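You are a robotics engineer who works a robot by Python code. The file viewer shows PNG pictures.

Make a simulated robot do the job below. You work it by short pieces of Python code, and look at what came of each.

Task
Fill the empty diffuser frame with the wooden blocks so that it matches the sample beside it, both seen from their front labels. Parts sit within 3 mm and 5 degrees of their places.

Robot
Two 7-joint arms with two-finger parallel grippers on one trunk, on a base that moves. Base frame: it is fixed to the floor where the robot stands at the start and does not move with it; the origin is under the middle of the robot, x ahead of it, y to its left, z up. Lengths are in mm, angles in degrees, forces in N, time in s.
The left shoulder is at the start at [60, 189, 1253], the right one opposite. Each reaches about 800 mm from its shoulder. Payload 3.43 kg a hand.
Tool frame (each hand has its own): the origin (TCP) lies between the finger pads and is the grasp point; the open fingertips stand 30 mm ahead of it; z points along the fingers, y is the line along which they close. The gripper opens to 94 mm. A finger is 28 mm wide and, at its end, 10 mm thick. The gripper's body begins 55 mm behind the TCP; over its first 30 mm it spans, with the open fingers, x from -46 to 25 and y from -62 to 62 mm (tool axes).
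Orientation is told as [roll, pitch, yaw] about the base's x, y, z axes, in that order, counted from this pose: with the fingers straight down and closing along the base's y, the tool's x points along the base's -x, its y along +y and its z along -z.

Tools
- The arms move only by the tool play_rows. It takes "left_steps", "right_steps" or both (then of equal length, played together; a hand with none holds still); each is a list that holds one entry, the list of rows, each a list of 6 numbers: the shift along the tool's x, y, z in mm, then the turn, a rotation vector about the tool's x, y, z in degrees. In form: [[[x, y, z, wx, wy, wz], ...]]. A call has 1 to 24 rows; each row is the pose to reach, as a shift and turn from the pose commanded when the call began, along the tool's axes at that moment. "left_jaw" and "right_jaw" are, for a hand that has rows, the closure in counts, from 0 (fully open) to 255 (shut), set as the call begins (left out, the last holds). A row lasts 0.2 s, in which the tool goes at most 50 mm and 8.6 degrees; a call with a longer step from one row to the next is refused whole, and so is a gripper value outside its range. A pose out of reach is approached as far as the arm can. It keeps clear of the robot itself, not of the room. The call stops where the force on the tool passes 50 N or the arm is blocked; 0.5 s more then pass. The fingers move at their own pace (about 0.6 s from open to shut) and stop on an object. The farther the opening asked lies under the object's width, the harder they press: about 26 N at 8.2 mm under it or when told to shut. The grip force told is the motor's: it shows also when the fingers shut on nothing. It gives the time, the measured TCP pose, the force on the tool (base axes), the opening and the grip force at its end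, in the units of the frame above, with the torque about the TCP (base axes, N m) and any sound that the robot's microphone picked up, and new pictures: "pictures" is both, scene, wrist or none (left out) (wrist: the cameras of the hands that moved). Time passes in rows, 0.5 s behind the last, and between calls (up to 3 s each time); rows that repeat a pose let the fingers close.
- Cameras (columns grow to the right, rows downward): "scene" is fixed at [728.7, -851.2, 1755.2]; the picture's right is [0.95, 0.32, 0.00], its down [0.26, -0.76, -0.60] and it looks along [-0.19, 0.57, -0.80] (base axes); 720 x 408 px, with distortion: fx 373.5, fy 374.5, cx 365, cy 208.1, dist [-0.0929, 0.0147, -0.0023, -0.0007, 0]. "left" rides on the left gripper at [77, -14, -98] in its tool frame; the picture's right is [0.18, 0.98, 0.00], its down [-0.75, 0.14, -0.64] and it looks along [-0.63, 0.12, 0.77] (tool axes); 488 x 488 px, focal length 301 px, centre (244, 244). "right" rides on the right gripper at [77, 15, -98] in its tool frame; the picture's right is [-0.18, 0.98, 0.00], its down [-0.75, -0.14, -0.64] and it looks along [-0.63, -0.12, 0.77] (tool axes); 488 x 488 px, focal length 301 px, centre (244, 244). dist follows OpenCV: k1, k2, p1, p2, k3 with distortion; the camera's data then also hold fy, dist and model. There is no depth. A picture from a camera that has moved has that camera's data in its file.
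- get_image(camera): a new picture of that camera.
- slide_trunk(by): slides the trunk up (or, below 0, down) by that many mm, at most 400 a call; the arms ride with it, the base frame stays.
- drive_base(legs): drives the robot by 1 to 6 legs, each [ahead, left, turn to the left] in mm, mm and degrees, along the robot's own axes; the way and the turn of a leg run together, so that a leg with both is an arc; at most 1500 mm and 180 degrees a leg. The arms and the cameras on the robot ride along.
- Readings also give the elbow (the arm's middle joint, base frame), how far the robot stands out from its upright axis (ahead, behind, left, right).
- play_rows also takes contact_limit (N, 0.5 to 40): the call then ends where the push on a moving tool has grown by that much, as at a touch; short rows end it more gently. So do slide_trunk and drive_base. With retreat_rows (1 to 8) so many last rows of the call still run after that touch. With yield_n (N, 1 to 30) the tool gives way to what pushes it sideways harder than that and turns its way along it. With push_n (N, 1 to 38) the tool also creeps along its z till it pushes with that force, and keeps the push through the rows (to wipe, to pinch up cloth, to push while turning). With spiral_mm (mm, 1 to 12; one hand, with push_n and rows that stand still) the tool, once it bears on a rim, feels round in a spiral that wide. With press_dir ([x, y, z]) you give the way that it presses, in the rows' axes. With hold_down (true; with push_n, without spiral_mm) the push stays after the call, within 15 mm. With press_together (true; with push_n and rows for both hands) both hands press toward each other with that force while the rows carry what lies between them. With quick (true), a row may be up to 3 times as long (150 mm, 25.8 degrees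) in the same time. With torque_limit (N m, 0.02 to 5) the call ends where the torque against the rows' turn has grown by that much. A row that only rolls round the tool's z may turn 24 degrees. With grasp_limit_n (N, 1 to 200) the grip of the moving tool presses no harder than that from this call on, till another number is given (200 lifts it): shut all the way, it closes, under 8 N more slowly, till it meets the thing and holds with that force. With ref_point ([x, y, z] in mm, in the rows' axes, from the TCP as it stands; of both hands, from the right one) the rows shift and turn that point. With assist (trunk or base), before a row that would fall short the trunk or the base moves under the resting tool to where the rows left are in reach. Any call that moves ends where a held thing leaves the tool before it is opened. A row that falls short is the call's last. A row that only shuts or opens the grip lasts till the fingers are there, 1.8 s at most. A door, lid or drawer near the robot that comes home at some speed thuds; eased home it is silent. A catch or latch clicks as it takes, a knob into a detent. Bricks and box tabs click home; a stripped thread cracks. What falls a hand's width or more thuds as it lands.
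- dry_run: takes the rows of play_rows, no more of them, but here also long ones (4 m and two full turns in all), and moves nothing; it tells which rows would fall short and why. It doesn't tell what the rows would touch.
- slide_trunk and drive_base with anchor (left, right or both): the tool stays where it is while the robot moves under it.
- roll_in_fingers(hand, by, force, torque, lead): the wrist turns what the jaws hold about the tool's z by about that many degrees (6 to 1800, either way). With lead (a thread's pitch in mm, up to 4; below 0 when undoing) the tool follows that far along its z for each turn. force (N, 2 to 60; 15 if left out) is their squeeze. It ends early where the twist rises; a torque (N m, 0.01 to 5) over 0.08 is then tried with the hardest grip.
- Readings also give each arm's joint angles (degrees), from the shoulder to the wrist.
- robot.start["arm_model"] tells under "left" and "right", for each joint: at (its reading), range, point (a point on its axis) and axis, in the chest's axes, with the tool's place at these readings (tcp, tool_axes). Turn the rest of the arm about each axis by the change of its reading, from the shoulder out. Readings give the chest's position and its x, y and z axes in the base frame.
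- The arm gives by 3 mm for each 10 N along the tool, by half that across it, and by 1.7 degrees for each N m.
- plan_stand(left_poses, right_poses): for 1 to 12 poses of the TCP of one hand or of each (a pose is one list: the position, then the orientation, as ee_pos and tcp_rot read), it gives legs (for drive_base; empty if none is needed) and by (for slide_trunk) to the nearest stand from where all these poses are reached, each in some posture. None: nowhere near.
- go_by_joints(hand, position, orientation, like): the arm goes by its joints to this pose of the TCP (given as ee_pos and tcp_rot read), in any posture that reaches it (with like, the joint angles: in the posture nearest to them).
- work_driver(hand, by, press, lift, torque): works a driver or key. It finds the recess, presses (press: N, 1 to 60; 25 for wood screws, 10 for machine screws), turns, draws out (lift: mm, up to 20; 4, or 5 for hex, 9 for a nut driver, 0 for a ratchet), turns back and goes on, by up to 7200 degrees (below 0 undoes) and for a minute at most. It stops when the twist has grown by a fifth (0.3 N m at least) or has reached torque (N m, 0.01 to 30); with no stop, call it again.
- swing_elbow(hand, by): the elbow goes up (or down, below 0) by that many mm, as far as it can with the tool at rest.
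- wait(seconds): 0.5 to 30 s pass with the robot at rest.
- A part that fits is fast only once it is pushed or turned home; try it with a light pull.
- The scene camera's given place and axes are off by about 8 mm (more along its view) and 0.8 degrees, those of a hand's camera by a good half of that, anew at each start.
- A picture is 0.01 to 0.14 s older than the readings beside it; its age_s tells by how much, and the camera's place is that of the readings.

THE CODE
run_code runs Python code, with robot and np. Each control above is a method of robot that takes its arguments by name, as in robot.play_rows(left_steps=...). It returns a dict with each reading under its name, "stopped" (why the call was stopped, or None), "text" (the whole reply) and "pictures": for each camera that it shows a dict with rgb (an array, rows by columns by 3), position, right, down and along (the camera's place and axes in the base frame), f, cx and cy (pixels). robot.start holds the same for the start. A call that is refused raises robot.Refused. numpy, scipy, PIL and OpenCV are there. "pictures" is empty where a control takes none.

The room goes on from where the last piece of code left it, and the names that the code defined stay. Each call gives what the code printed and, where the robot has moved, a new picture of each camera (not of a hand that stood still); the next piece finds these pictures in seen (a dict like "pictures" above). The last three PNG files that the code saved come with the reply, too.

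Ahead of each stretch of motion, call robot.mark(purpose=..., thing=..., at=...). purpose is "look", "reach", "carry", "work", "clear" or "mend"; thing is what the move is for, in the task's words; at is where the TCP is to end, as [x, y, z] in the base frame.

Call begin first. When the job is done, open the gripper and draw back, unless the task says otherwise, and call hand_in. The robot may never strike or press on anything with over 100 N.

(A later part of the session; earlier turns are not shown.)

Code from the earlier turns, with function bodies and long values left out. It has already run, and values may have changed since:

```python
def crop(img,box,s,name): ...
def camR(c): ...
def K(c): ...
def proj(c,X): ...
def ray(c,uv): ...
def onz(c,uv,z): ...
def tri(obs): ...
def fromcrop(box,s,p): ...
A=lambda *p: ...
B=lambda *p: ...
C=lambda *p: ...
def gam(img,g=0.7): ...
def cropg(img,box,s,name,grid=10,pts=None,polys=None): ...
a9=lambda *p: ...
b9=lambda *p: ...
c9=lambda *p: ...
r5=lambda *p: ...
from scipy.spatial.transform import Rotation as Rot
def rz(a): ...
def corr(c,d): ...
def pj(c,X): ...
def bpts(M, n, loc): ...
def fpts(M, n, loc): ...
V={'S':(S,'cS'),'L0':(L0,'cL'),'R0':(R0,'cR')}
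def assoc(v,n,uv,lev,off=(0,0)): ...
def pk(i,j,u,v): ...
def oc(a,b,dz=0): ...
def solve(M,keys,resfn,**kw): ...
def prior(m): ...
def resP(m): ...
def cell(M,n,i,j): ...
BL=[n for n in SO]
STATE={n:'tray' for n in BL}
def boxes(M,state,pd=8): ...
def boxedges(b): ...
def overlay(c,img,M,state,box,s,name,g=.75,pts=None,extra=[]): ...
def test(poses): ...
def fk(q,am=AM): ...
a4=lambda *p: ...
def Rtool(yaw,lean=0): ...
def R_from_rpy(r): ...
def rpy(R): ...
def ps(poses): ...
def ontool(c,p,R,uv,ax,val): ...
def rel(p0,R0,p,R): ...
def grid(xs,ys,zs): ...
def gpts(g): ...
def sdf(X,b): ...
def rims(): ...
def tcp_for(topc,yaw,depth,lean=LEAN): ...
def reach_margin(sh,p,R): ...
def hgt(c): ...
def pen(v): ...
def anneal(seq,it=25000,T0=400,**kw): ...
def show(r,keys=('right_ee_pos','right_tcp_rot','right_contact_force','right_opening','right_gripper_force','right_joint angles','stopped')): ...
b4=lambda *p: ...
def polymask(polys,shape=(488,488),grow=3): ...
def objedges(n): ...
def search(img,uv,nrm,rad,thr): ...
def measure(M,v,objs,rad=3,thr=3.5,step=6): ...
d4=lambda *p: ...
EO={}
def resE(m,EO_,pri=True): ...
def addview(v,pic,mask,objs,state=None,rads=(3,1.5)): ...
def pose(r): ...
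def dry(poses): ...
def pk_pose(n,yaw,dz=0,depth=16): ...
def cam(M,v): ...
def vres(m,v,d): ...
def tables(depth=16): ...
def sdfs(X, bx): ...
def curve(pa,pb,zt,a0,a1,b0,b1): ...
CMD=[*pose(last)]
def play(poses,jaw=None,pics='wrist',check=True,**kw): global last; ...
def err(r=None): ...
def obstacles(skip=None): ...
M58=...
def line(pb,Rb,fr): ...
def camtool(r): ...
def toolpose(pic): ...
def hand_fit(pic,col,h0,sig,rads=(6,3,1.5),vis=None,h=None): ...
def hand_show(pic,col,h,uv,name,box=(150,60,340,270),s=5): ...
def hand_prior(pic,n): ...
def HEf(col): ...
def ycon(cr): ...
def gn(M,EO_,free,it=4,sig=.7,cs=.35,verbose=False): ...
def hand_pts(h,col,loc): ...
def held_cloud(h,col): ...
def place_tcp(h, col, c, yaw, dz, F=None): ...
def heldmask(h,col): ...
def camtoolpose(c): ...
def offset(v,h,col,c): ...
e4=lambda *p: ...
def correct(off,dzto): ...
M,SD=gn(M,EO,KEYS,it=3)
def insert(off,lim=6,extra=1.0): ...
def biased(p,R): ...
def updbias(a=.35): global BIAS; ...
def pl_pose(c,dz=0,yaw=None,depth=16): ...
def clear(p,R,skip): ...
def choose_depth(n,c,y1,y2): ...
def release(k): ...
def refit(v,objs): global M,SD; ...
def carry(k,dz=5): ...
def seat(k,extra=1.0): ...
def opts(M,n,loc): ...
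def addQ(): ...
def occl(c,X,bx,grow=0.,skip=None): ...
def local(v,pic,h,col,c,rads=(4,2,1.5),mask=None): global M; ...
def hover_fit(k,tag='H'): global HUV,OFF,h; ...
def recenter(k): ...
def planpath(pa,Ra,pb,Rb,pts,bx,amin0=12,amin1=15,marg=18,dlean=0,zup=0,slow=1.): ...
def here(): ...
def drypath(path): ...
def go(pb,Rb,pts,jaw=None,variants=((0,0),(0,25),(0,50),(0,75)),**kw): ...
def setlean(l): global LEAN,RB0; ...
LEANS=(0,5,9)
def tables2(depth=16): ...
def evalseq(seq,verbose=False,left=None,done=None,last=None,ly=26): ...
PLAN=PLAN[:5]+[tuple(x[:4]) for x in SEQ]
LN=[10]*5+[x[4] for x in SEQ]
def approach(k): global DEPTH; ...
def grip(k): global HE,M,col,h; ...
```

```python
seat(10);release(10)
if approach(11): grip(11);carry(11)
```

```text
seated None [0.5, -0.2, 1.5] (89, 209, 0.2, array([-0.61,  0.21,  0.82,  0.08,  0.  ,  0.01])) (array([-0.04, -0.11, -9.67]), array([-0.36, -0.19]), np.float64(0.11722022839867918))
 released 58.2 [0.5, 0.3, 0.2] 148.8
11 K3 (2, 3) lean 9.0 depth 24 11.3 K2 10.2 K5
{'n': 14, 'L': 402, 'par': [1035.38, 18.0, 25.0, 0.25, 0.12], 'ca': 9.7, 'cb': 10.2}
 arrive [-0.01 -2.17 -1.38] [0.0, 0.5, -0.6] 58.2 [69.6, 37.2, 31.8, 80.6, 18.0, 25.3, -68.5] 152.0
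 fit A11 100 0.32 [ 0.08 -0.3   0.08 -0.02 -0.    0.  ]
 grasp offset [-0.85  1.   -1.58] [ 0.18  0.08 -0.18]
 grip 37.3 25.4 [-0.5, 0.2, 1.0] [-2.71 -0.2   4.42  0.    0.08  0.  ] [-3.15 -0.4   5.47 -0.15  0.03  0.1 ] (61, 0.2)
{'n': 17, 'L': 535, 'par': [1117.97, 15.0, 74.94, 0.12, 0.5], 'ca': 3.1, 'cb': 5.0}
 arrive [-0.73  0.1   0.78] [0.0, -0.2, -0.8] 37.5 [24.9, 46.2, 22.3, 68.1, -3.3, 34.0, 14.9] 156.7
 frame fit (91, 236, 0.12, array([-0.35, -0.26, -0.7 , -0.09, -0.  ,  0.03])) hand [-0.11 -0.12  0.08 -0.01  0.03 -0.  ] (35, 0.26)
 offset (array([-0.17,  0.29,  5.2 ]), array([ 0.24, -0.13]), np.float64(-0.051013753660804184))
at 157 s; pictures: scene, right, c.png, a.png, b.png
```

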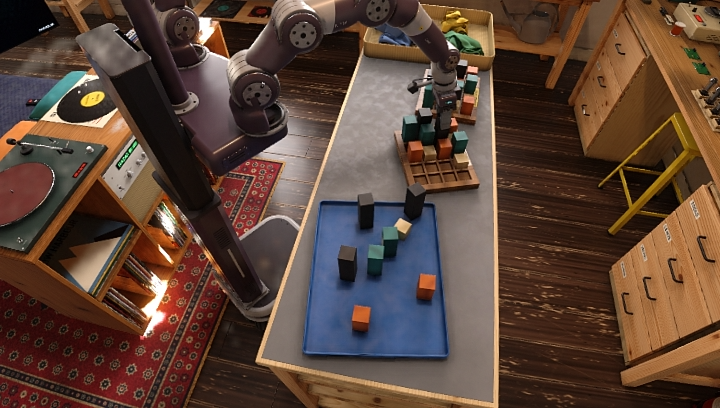

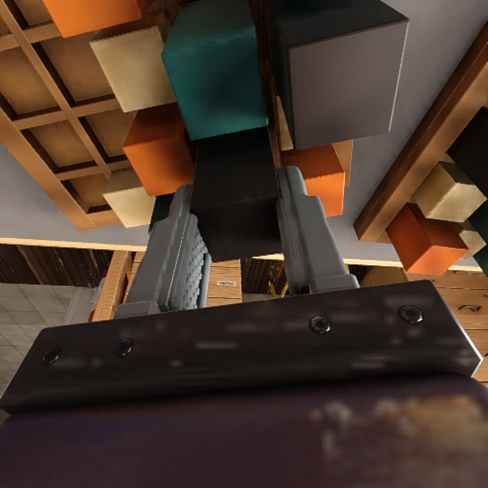

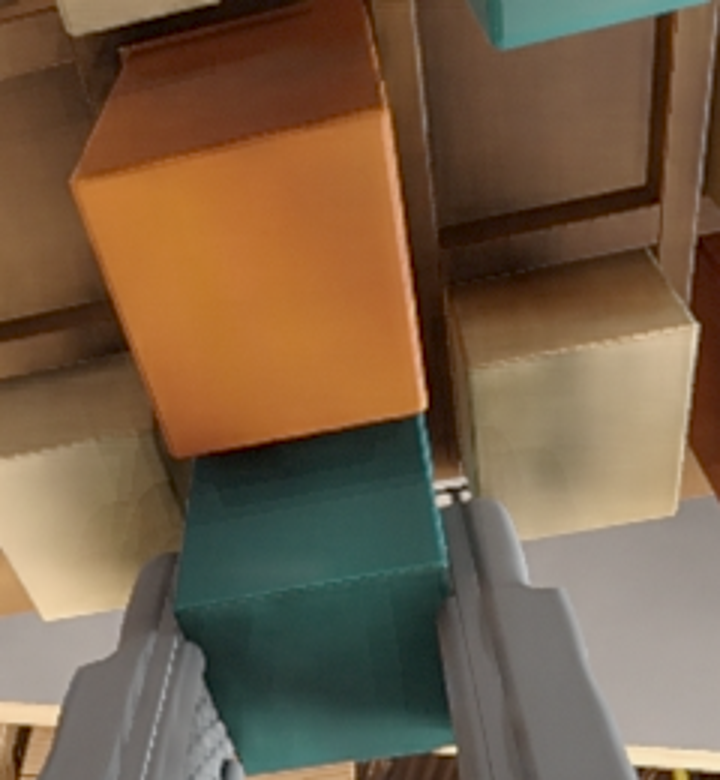

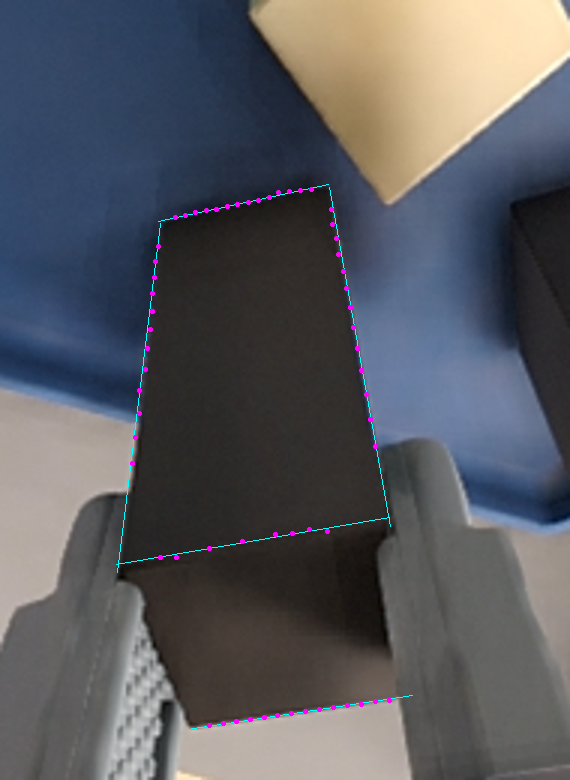

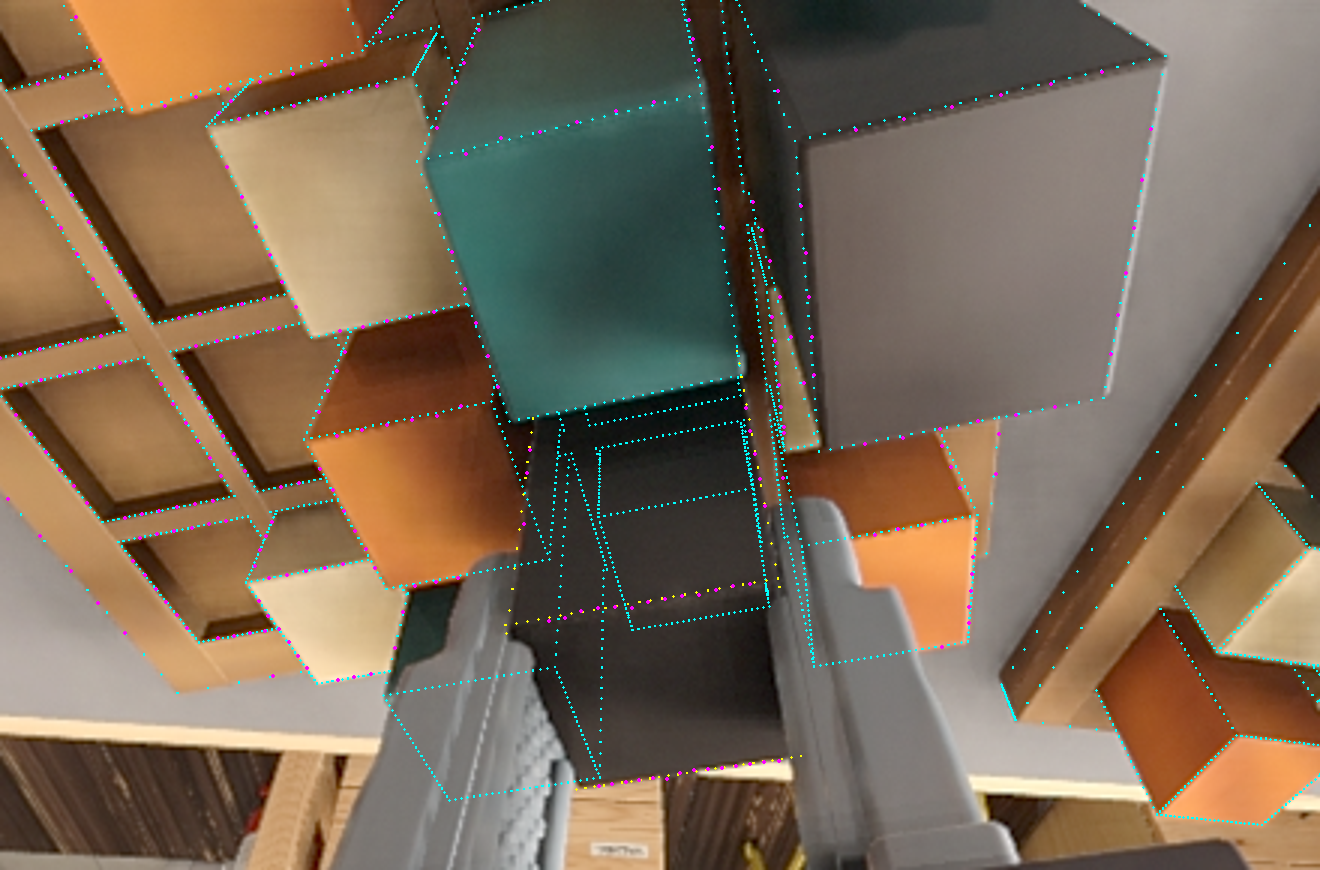

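```python
seat(11);release(11)
if approach(12): grip(12);carry(12)
```

```text
STOPPED stopped in row 5 (right hand): the force on the tool changed by as much as was asked; the commanded pose now lies on the row's line, as far along as the tool got
 seated stopped in row 5 (right hand): the force on the tool changed by as much as was asked; the commanded pose now lies on the row's line, as far along as the tool got [1.0, -0.3, 1.8] (85, 225, 0.15, array([-0.19, -0.25, -0.69, -0.05, -0.01, -0.01])) (array([ 0.15, -0.24, -9.47]), array([-0.19, -0.12]), np.float64(0.04756531329530134))
 released 57.5 [0.2, -0.1, -0.9] 159.1
12 K2 (0, 3) lean 0.0 depth 17 64.1 N2 7.9 G1
{'n': 13, 'L': 344, 'par': [1042.86, 18.0, 25.0, 0.12, 0.5], 'ca': 5.7, 'cb': 10.2}
 arrive [3.06 0.64 2.04] [-0.6, 0.5, 0.4] 57.5 [57.5, 32.8, 32.0, 87.1, 0.4, 27.5, -45.1] 162.0
 fit A12 60 0.3 [ 0.63 -0.09 -0.11 -0.   -0.05 -0.02]
 grasp offset [2.55 2.42 0.42] [ 0.21 -0.04  0.5 ]
at 162 s; pictures: scene, right, c.png
```

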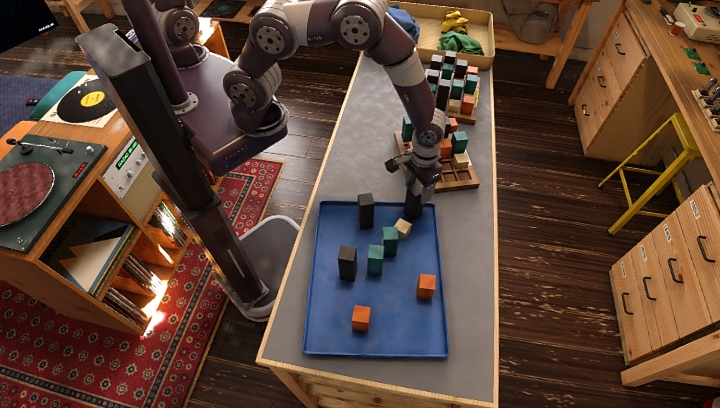

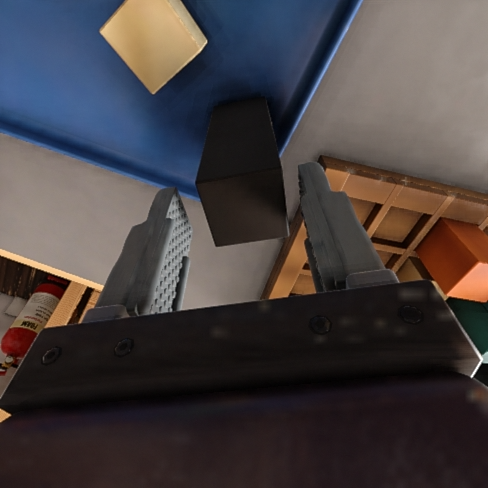

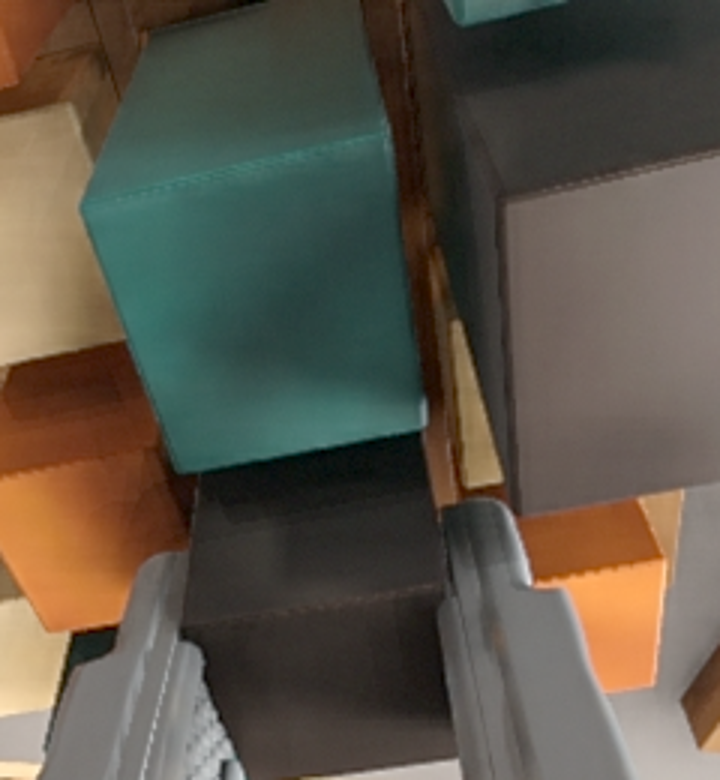

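```python
BIAS=err().copy();BIAS[3:]*=.5;print(BIAS)
_play=play
def play(poses,**kw):
    r=_play(poses,**kw)
    if r['stopped']: CMD[:]=biased(*pose(r))
    return r
recenter(12)
```

```text
[ 1.14 -0.58  1.44  0.07  0.09  0.1 ]
{'ee_pos': [683.8, -226.6, 994.7], 'tcp_rot': [-0.6, 0.0, 49.8], 'contact_force': [0.0, -0.3, 0.6], 'opening': 57.5, 'gripper_force': 0.2, 'joint angles': [57.2, 32.1, 32.6, 88.0, -0.5, 26.1, -43.5], 'stopped': None}
 fit A12 64 0.3 [-0.33  0.25  0.09  0.05  0.08 -0.01]
 grasp offset [ 1.15 -0.25  0.59] [-0.67  0.05  0.05] [ 2.53 -0.07  1.65 -0.21 -0.16  0.2 ]
at 163 s; pictures: scene, right
```

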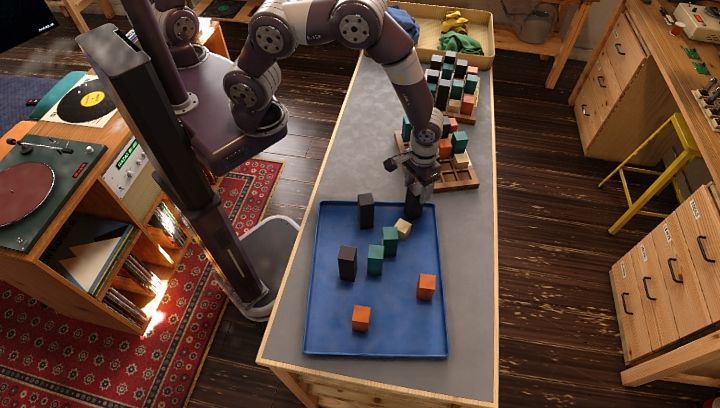

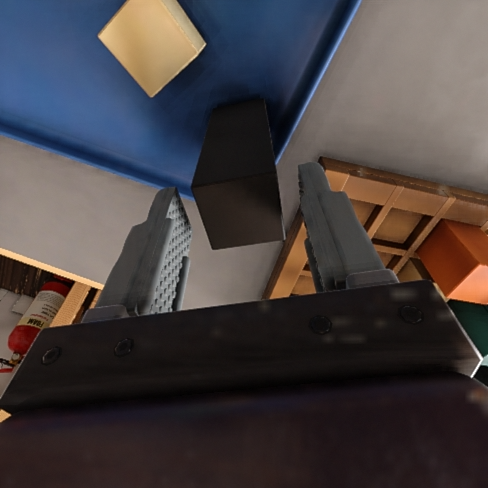

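```python
BIAS[:3]=(BIAS[:3]+err()[:3])/2
grip(12);carry(12)
```

```text
grip 37.3 25.9 [-0.3, 0.9, 0.2] [ 1.16 -0.2  13.59  0.    0.05  0.  ] [ 1.08 -0.28 12.62  0.96  0.23  0.21] (65, 0.19)
{'n': 14, 'L': 403, 'par': [1114.25, 15.0, 12.0, 0.5, 0.12], 'ca': 3.1, 'cb': 5.0}
 arrive [-1.38  0.62 -0.86] [0.2, 0.2, -0.1] 37.3 [22.6, 34.9, 28.3, 81.7, -2.6, 34.6, 16.8] 167.0
 frame fit (128, 197, 0.09, array([-0.33,  0.07,  0.38,  0.05, -0.03,  0.03])) hand [-0.19 -0.06 -0.06 -0.13 -0.16 -0.01] (68, 0.2)
 offset (array([-1.07, -0.36,  2.87]), array([-0.07,  0.36]), np.float64(-0.002420889057390241))
at 167 s; pictures: scene, right, a.png, b.png
```

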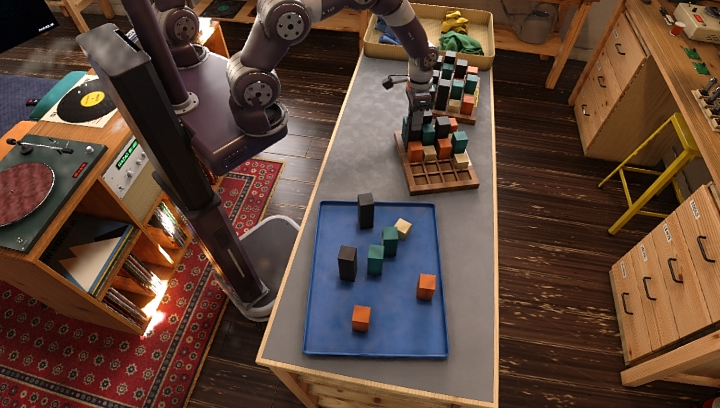

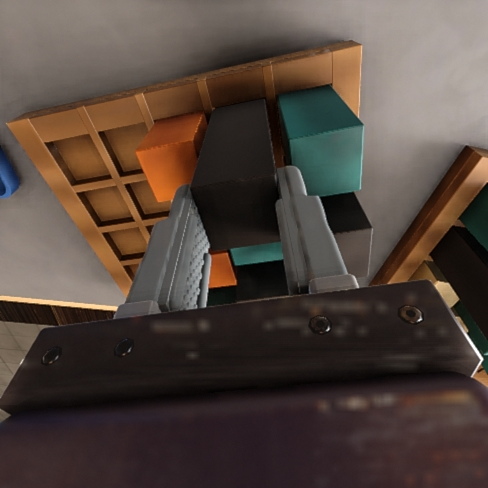

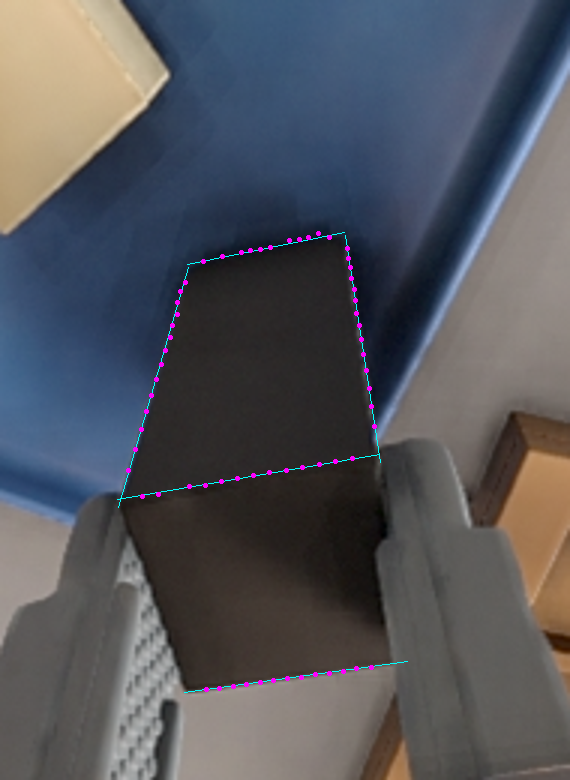

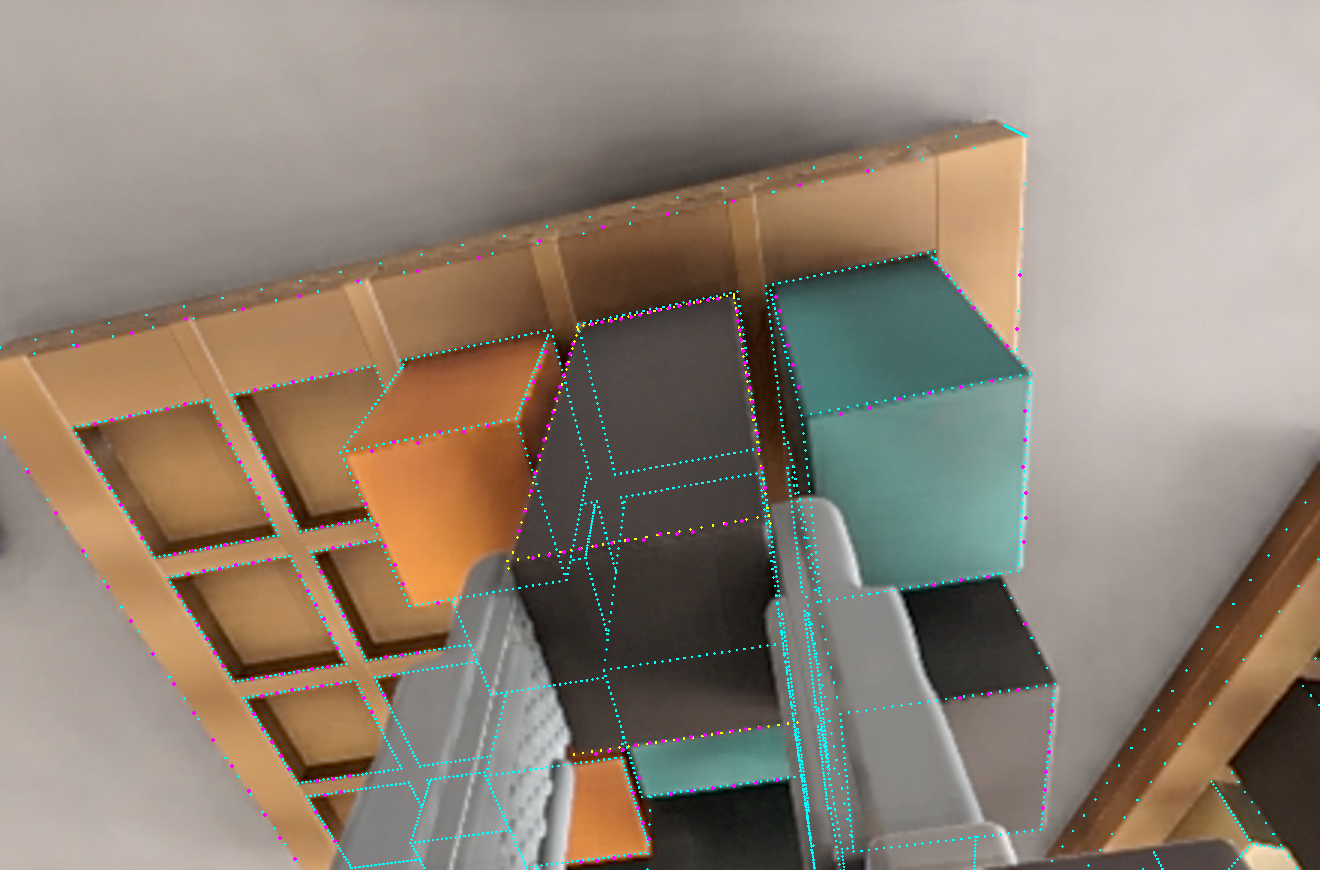

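```python
seat(12);release(12)
PK,PLC=tables2()
kw=dict(left=[n for n in BL if STATE[n]=='tray'],done=[s for s in STATE.values() if isinstance(s,tuple)],last=(0,3))
res=[anneal([p[:2] for p in PLAN[13:]],it=4000,T0=1000,**kw) for _ in range(4)];print([round(r[0]) for r in res])
SEQ=evalseq(min(res)[1],True,**kw)
for n in kw['left']: print(n,[(l,round(o[0]),{a:round(b) for a,b in o[1].items()}) for l in LEANS for o in PK[n,l]])
```

```text
seated None [0.0, -0.2, 1.5] (128, 196, 0.12, array([-0.69, -0.  ,  1.22,  0.08, -0.09,  0.07])) (array([ 0.12,  0.17, -9.36]), array([ 0.08, -0.11]), np.float64(-0.010520665048836975))
 released 58.4 [0.2, -0.2, 0.5] 168.8
[2101, 2101, 2101, 2101]
N2 (2, 0) [75. 26.  0. 14. 13.] 316 243
O3 (3, 0) [ 9. 26.  9. 40.  7.] 381 402
O5 (1, 1) [10. 26.  0. 45.  9.] 548 529
G2 (0, 0) [21. 26.  0.  6. 15.] 316 252
G3 (2, 1) [ 12.  26.   5. 150.   8.] 317 410
K1 (0, 1) [29. 26.  0. 84.  9.] 318 245
K4 (1, 0) [  7.  26.   0. 105.  13.] 402 399
K1 [(0, -61, {}), (0, 29, {})]
N2 [(0, -15, {'G2': -4}), (0, 75, {'K1': 14}), (5, -15, {'K1': 6, 'G2': -3}), (5, 75, {'K1': 15})]
G2 [(0, -69, {}), (0, 21, {'G3': 6}), (5, -69, {}), (5, 21, {'G3': 5})]
K4 [(0, -83, {'G3': 10}), (0, 7, {})]
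G3 [(0, -78, {'K4': 0}), (0, 12, {'G2': 2}), (5, -78, {'K4': 1}), (5, 12, {'G2': 1})]
O3 [(0, -81, {}), (0, 9, {}), (5, -81, {}), (5, 9, {}), (9, -81, {}), (9, 9, {})]
O5 [(0, -80, {}), (0, 10, {}), (5, -80, {}), (5, 10, {}), (9, -80, {}), (9, 10, {})]
at 169 s; pictures: scene, right, c.png
```

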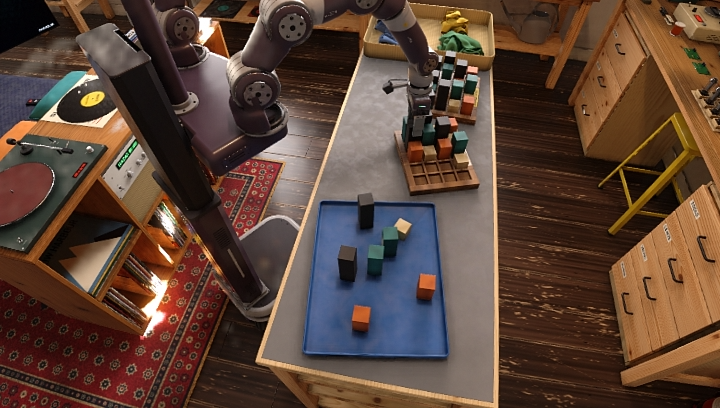

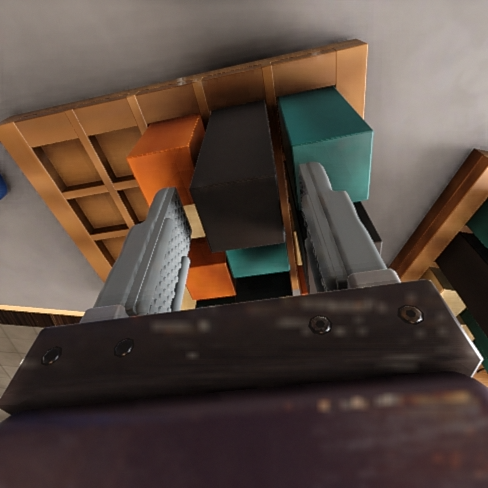

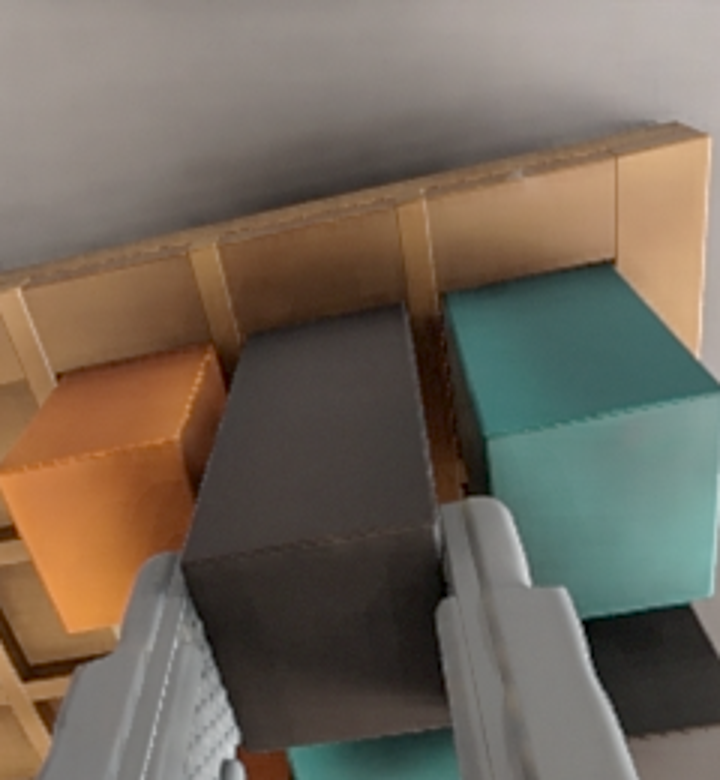

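```python
SEQ=[list(x) for x in SEQ];SEQ[3][2]=-69
PLAN=PLAN[:13]+[tuple(x[:4]) for x in SEQ];LN=LN[:13]+[x[4] for x in SEQ];print(PLAN[13:],LN[13:])
def recenter(k):
    n,c,y1,y2=PLAN[k];v='A%d'%k
    pb,Rb=pk_pose(n,y1,0,DEPTH);p,R=camtoolpose(cam(M,v))
    r=play(line(CMD[0]+(pb-p)*.9,CMD[1],[.6,1]));show(r)
    EO[v+'x']=EO.pop(v);V[v+'x']=V[v];M['p'+v+'x']=M.pop('p'+v)
    objs=[m for m in BL if STATE[m]=='tray'];addview(v,r['pictures']['right'],M58,objs,rads=(4,));refit(v,objs)
    pb,Rb=pk_pose(n,y1,0,DEPTH);p,R=camtoolpose(cam(M,v));d=(pb-p)@R;print(' grasp offset',d,Rot.from_matrix(R.T@Rb).as_rotvec(degrees=True),err())
if approach(13): grip(13);carry(13)
```

```text
[('N2', (2, 0), np.float64(75.37727829059779), np.float64(25.997850416245885)), ('O3', (3, 0), np.float64(9.356854316555403), np.float64(25.997850416245885)), ('O5', (1, 1), np.float64(9.518496728078055), np.float64(25.997850416245885)), ('G2', (0, 0), -69, np.float64(25.997850416245885)), ('G3', (2, 1), np.float64(11.964824839480357), np.float64(25.997850416245885)), ('K1', (0, 1), np.float64(28.55959579565748), np.float64(25.997850416245885)), ('K4', (1, 0), np.float64(6.835805491855293), np.float64(25.997850416245885))] [0, 9, 0, 0, 5, 0, 0]
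13 N2 (2, 0) lean 0.0 depth 21 14.1 K1 8.4 F
{'n': 15, 'L': 432, 'par': [1046.99, 21.5, 25.0, 0.25, 0.5], 'ca': 7.5, 'cb': 10.2}
 arrive [-0.03  0.77 -0.6 ] [0.4, 0.9, 0.5] 58.4 [68.1, 42.3, 36.8, 83.1, 0.1, 16.9, -80.6] 172.3
 fit A13 35 0.42 [ 0.78 -0.13 -0.24  0.07 -0.08 -0.07]
 grasp offset [ 0.39  0.59 -1.25] [-0.14 -0.06  0.05]
 grip 37.1 25.8 [-0.2, -0.5, 0.7] [ 0.38 -0.2   7.75  0.   -0.06  0.  ] [ 0.3  -0.17  7.61 -0.15 -0.08  0.07] (19, 0.09)
Traceback (most recent call last):
  File "code61", line 11, in <module>
    if approach(13): grip(13);carry(13)
                     ~~~~^^^^
  File "code49", line 16, in grip
    assert 35<r['right_opening']<39 and st[0]>25 and st[1]<.4
           ^^^^^^^^^^^^^^^^^^^^^^^^^^^^^^^^^^^^^^^^^^^^^^^^^^
AssertionError
at 173 s; pictures: scene, right, a.png
```

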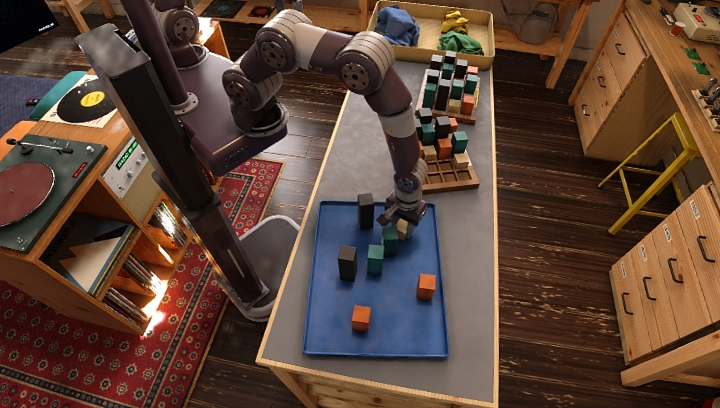

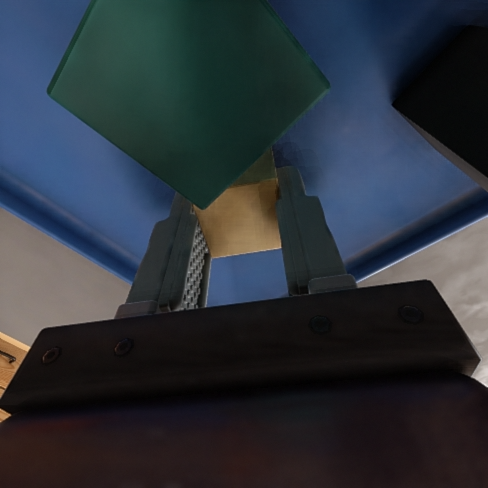

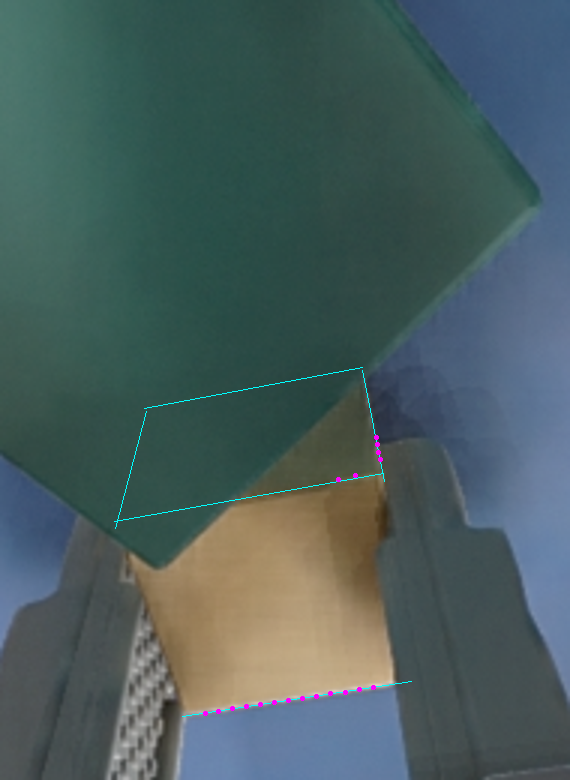

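```python
carry(13)
```

```text
{'n': 13, 'L': 303, 'par': [976.17, 15.0, 12.0, 0.5, 0.5], 'ca': 13.9, 'cb': 5.0}
 arrive [-0.39 -0.51 -0.17] [0.9, 0.8, -0.1] 36.8 [41.1, 62.0, 18.8, 55.5, 0.2, 43.1, -4.2] 176.2
 frame fit (92, 143, 0.27, array([ 0.36, -0.23,  0.43,  0.  , -0.01,  0.02])) hand [ 0.53 -0.12 -0.28 -0.07  0.09  0.04] (61, 0.32)
 offset (array([-0.17, -0.67,  4.64]), array([0.11, 0.06]), np.float64(0.1586557358004086))
at 176 s; pictures: scene, right, b.png
```

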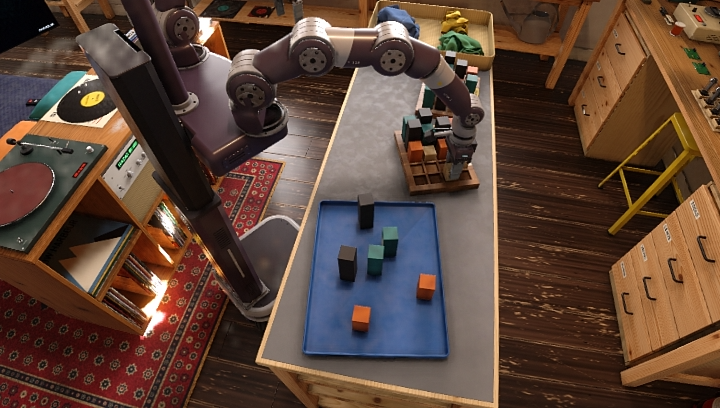

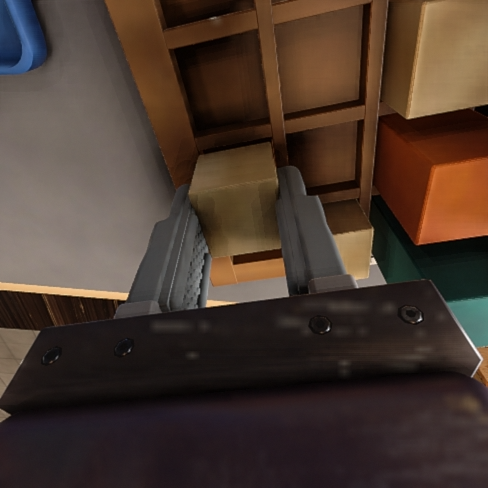

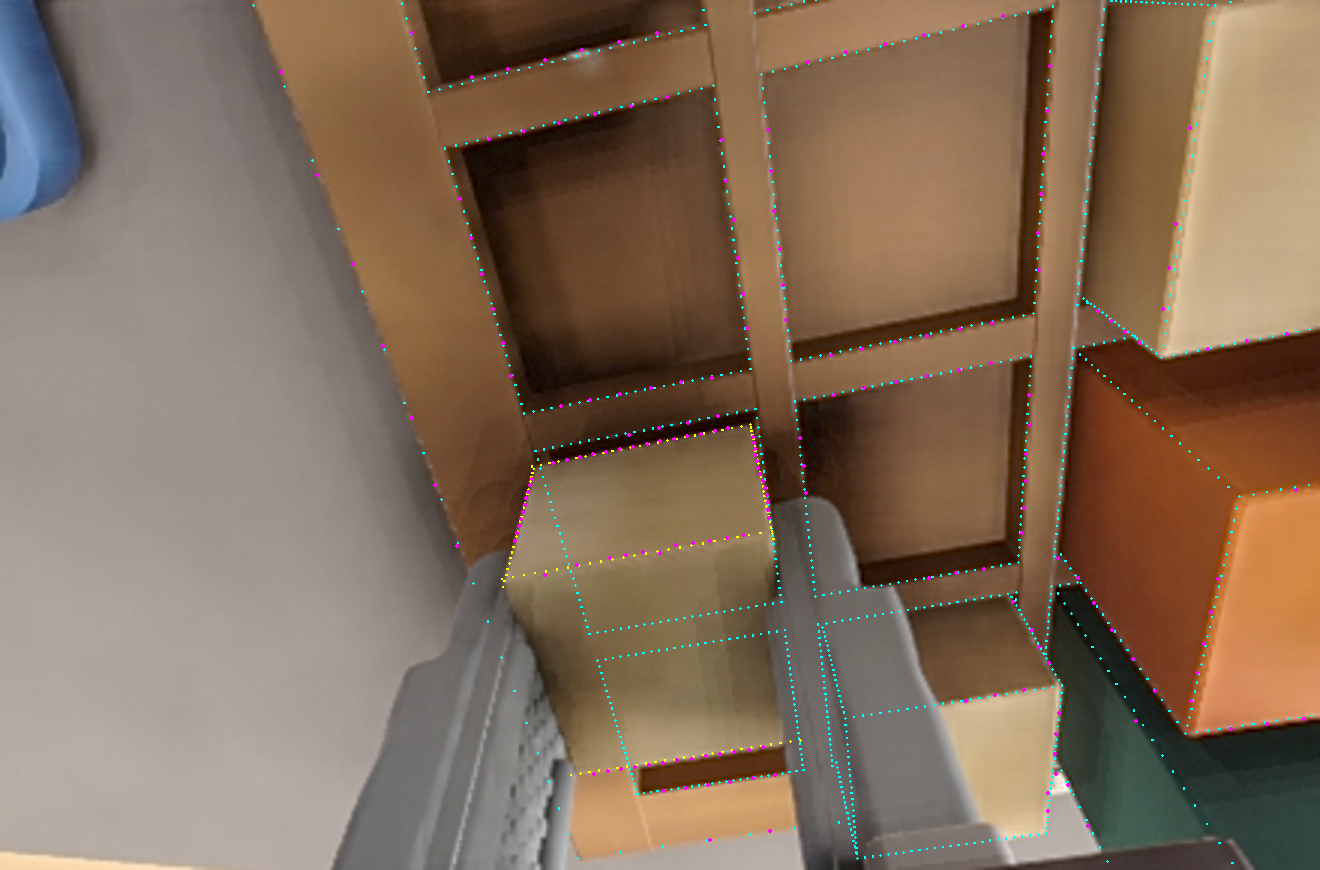

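```python
seat(13);release(13)
if approach(14): grip(14);carry(14)
```

```text
seated None [1.2, -0.5, 1.5] (82, 120, 0.24, array([ 0.56,  0.69,  0.74,  0.09, -0.02, -0.01])) (array([-0.53,  0.23, -9.85]), array([0.01, 0.17]), np.float64(0.11465584329035039))
 released 58.0 [0.7, -0.4, 0.4] 178.0
14 O3 (3, 0) lean 9.0 depth 15 40.9 rim 7.7 N4
{'n': 15, 'L': 454, 'par': [995.05, 18.0, 25.0, 0.5, 0.5], 'ca': 6.1, 'cb': 10.2}
 arrive [ 0.79  1.04 -1.25] [-0.3, -0.4, -0.4] 58.0 [86.5, 55.3, 24.7, 61.3, 10.6, 30.9, -41.4] 181.9
 fit A14 42 0.23 [ 0.04  0.06  0.03 -0.04  0.    0.03]
 grasp offset [ 1.63  0.55 -2.09] [0.15 0.05 0.11]
 grip 37.2 26.3 [-0.8, -0.4, 1.4] [ 0.47 -0.2  12.91  0.    0.05  0.  ] [ 0.2  -0.63 13.68  0.01  0.1   0.27] (68, 0.18)
{'n': 16, 'L': 479, 'par': [1021.67, 15.0, 25.54, 0.5, 0.25], 'ca': 20.6, 'cb': 5.0}
 arrive [-0.78 -0.29  1.1 ] [-0.3, -0.2, -0.7] 37.2 [40.8, 59.8, 18.3, 53.8, 0.6, 38.1, -4.1] 187.1
 frame fit (16, 102, 0.28, array([ 0.13,  0.01, -0.12, -0.03, -0.11, -0.04])) hand [ 0.04  0.33 -0.13  0.08  0.05 -0.08] (48, 0.3)
 offset (array([0.53, 0.09, 4.18]), array([-0.02, -0.05]), np.float64(0.19915360979592123))
at 187 s; pictures: scene, right, c.png, a.png, b.png
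```

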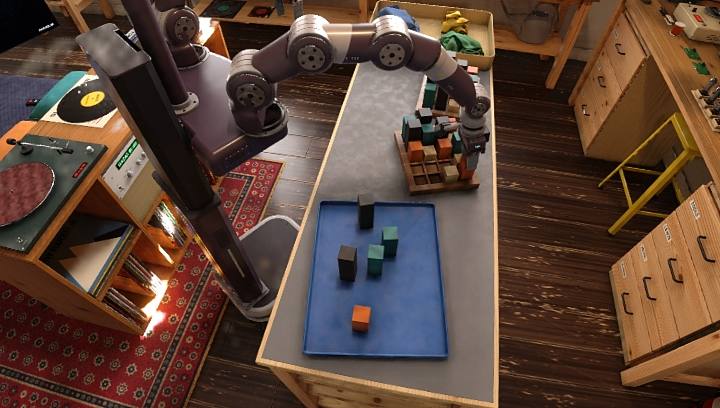

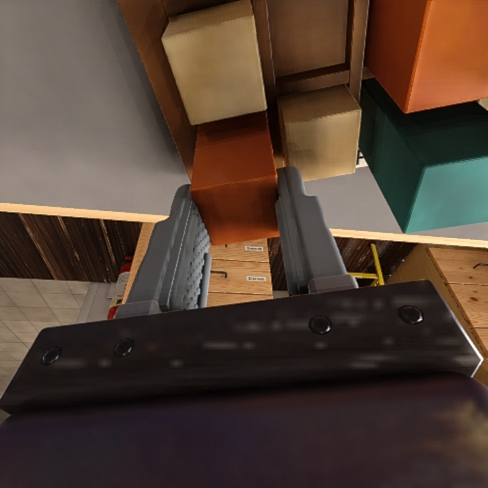

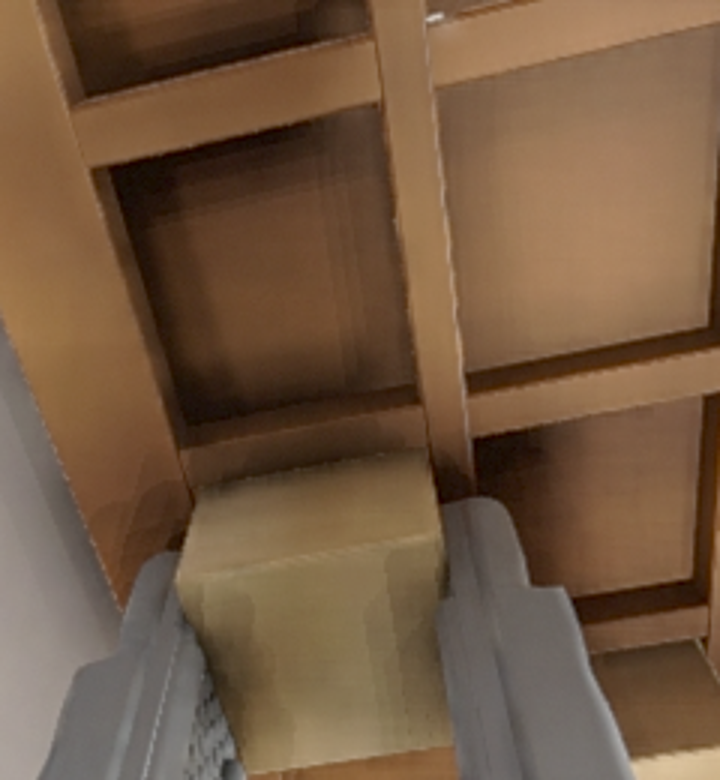

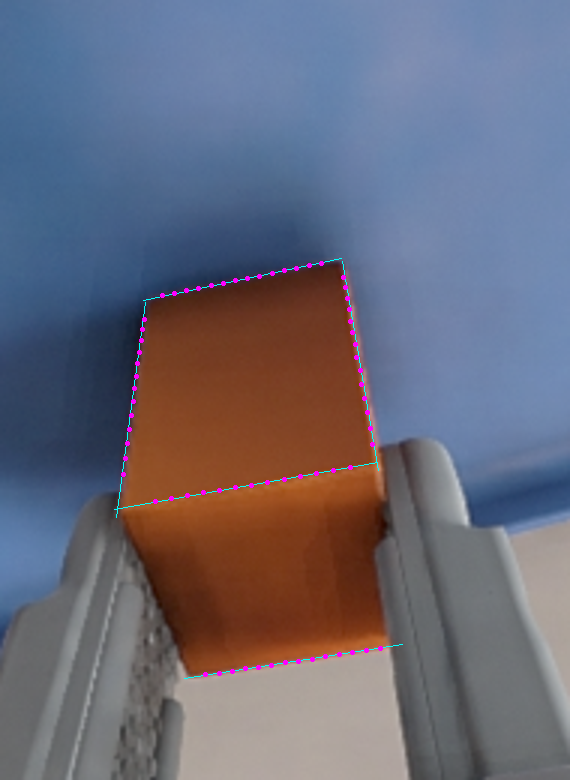

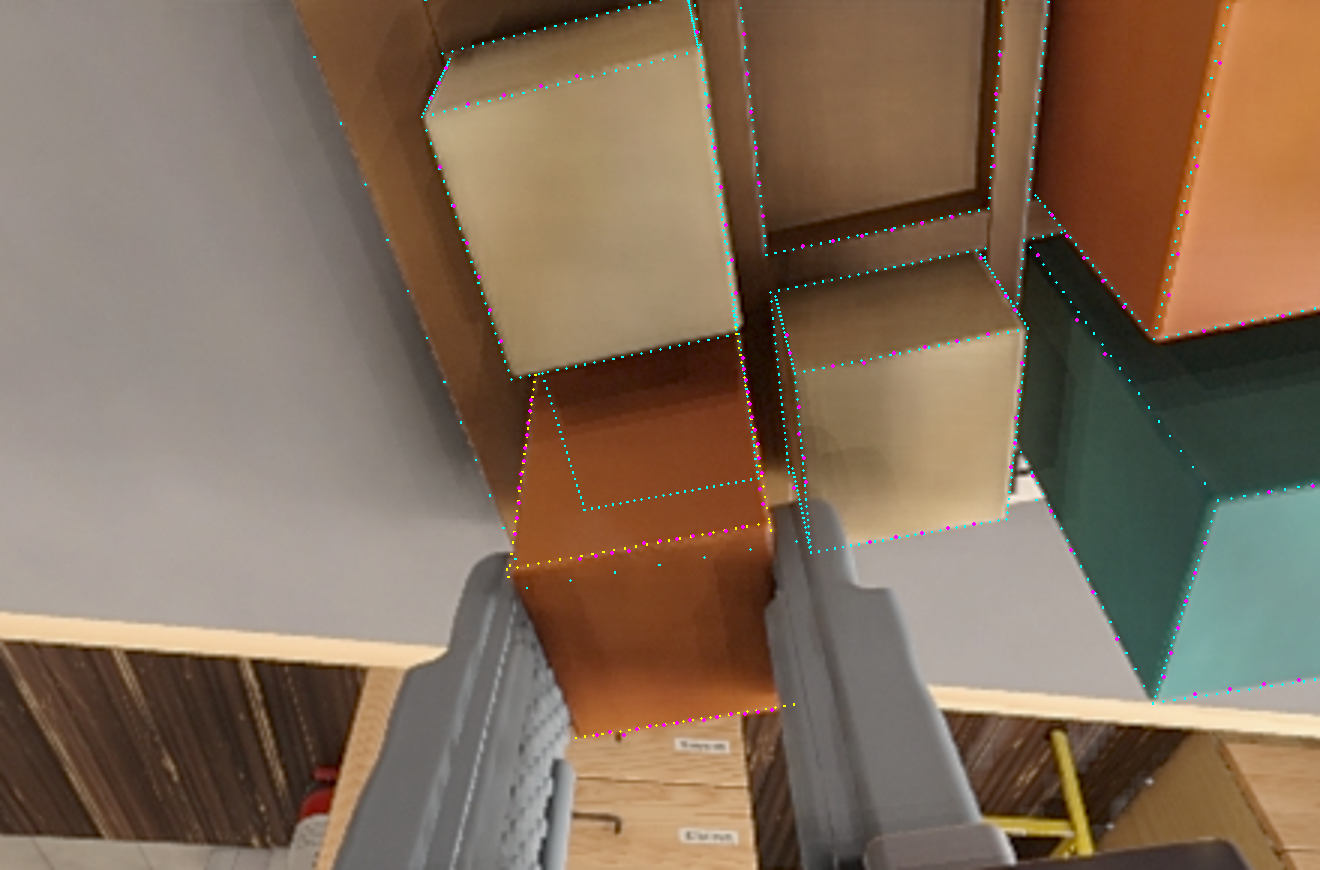

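```python
seat(14);release(14)
if approach(15): grip(15);carry(15)
```

```text
seated None [1.7, 0.4, 1.0] (18, 98, 0.19, array([-0.32,  0.44, -0.04,  0.04, -0.02,  0.04])) (array([ -0.17,   0.37, -10.37]), array([-0.16,  0.11]), np.float64(-0.2721089370426313))
 released 57.9 [-0.3, -0.9, 0.2] 188.9
15 O5 (1, 1) lean 0.0 depth 17 44.4 rim 7.9 N5
{'n': 19, 'L': 617, 'par': [1005.47, 18.0, 25.0, 0.25, 0.25], 'ca': 6.6, 'cb': 10.2}
 arrive [ 1.3  -0.03  0.43] [0.1, -0.1, -0.7] 57.9 [104.2, 52.4, 26.3, 65.2, 1.2, 35.8, -51.7] 193.7
 fit A15 52 0.16 [-0.01 -0.21  0.08 -0.07  0.05  0.01]
 grasp offset [1.5  0.7  0.55] [0.06 0.07 0.12]
 grip 37.0 25.4 [0.4, 0.7, -0.5] [ 1.51 -0.2  13.55  0.    0.07  0.  ] [ 1.23 -0.22 12.96 -0.    0.07 -0.17] (70, 0.08)
{'n': 19, 'L': 638, 'par': [1060.34, 15.0, 12.0, 0.4, 0.5], 'ca': 47.7, 'cb': 5.0}
 arrive [-0.64  0.37 -0.81] [0.4, 0.0, -0.5] 37.0 [35.6, 46.4, 27.5, 69.6, -0.3, 35.6, 1.6] 199.6
 frame fit (69, 168, 0.18, array([ 0.28, -0.39,  0.39,  0.02, -0.02,  0.02])) hand [-0.08 -0.07 -0.37  0.04  0.06 -0.02] (68, 0.16)
 offset (array([-0.76,  0.06,  3.89]), array([-0.08,  0.03]), np.float64(-0.09489112213883288))
at 200 s; pictures: scene, right, c.png, a.png, b.png
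```

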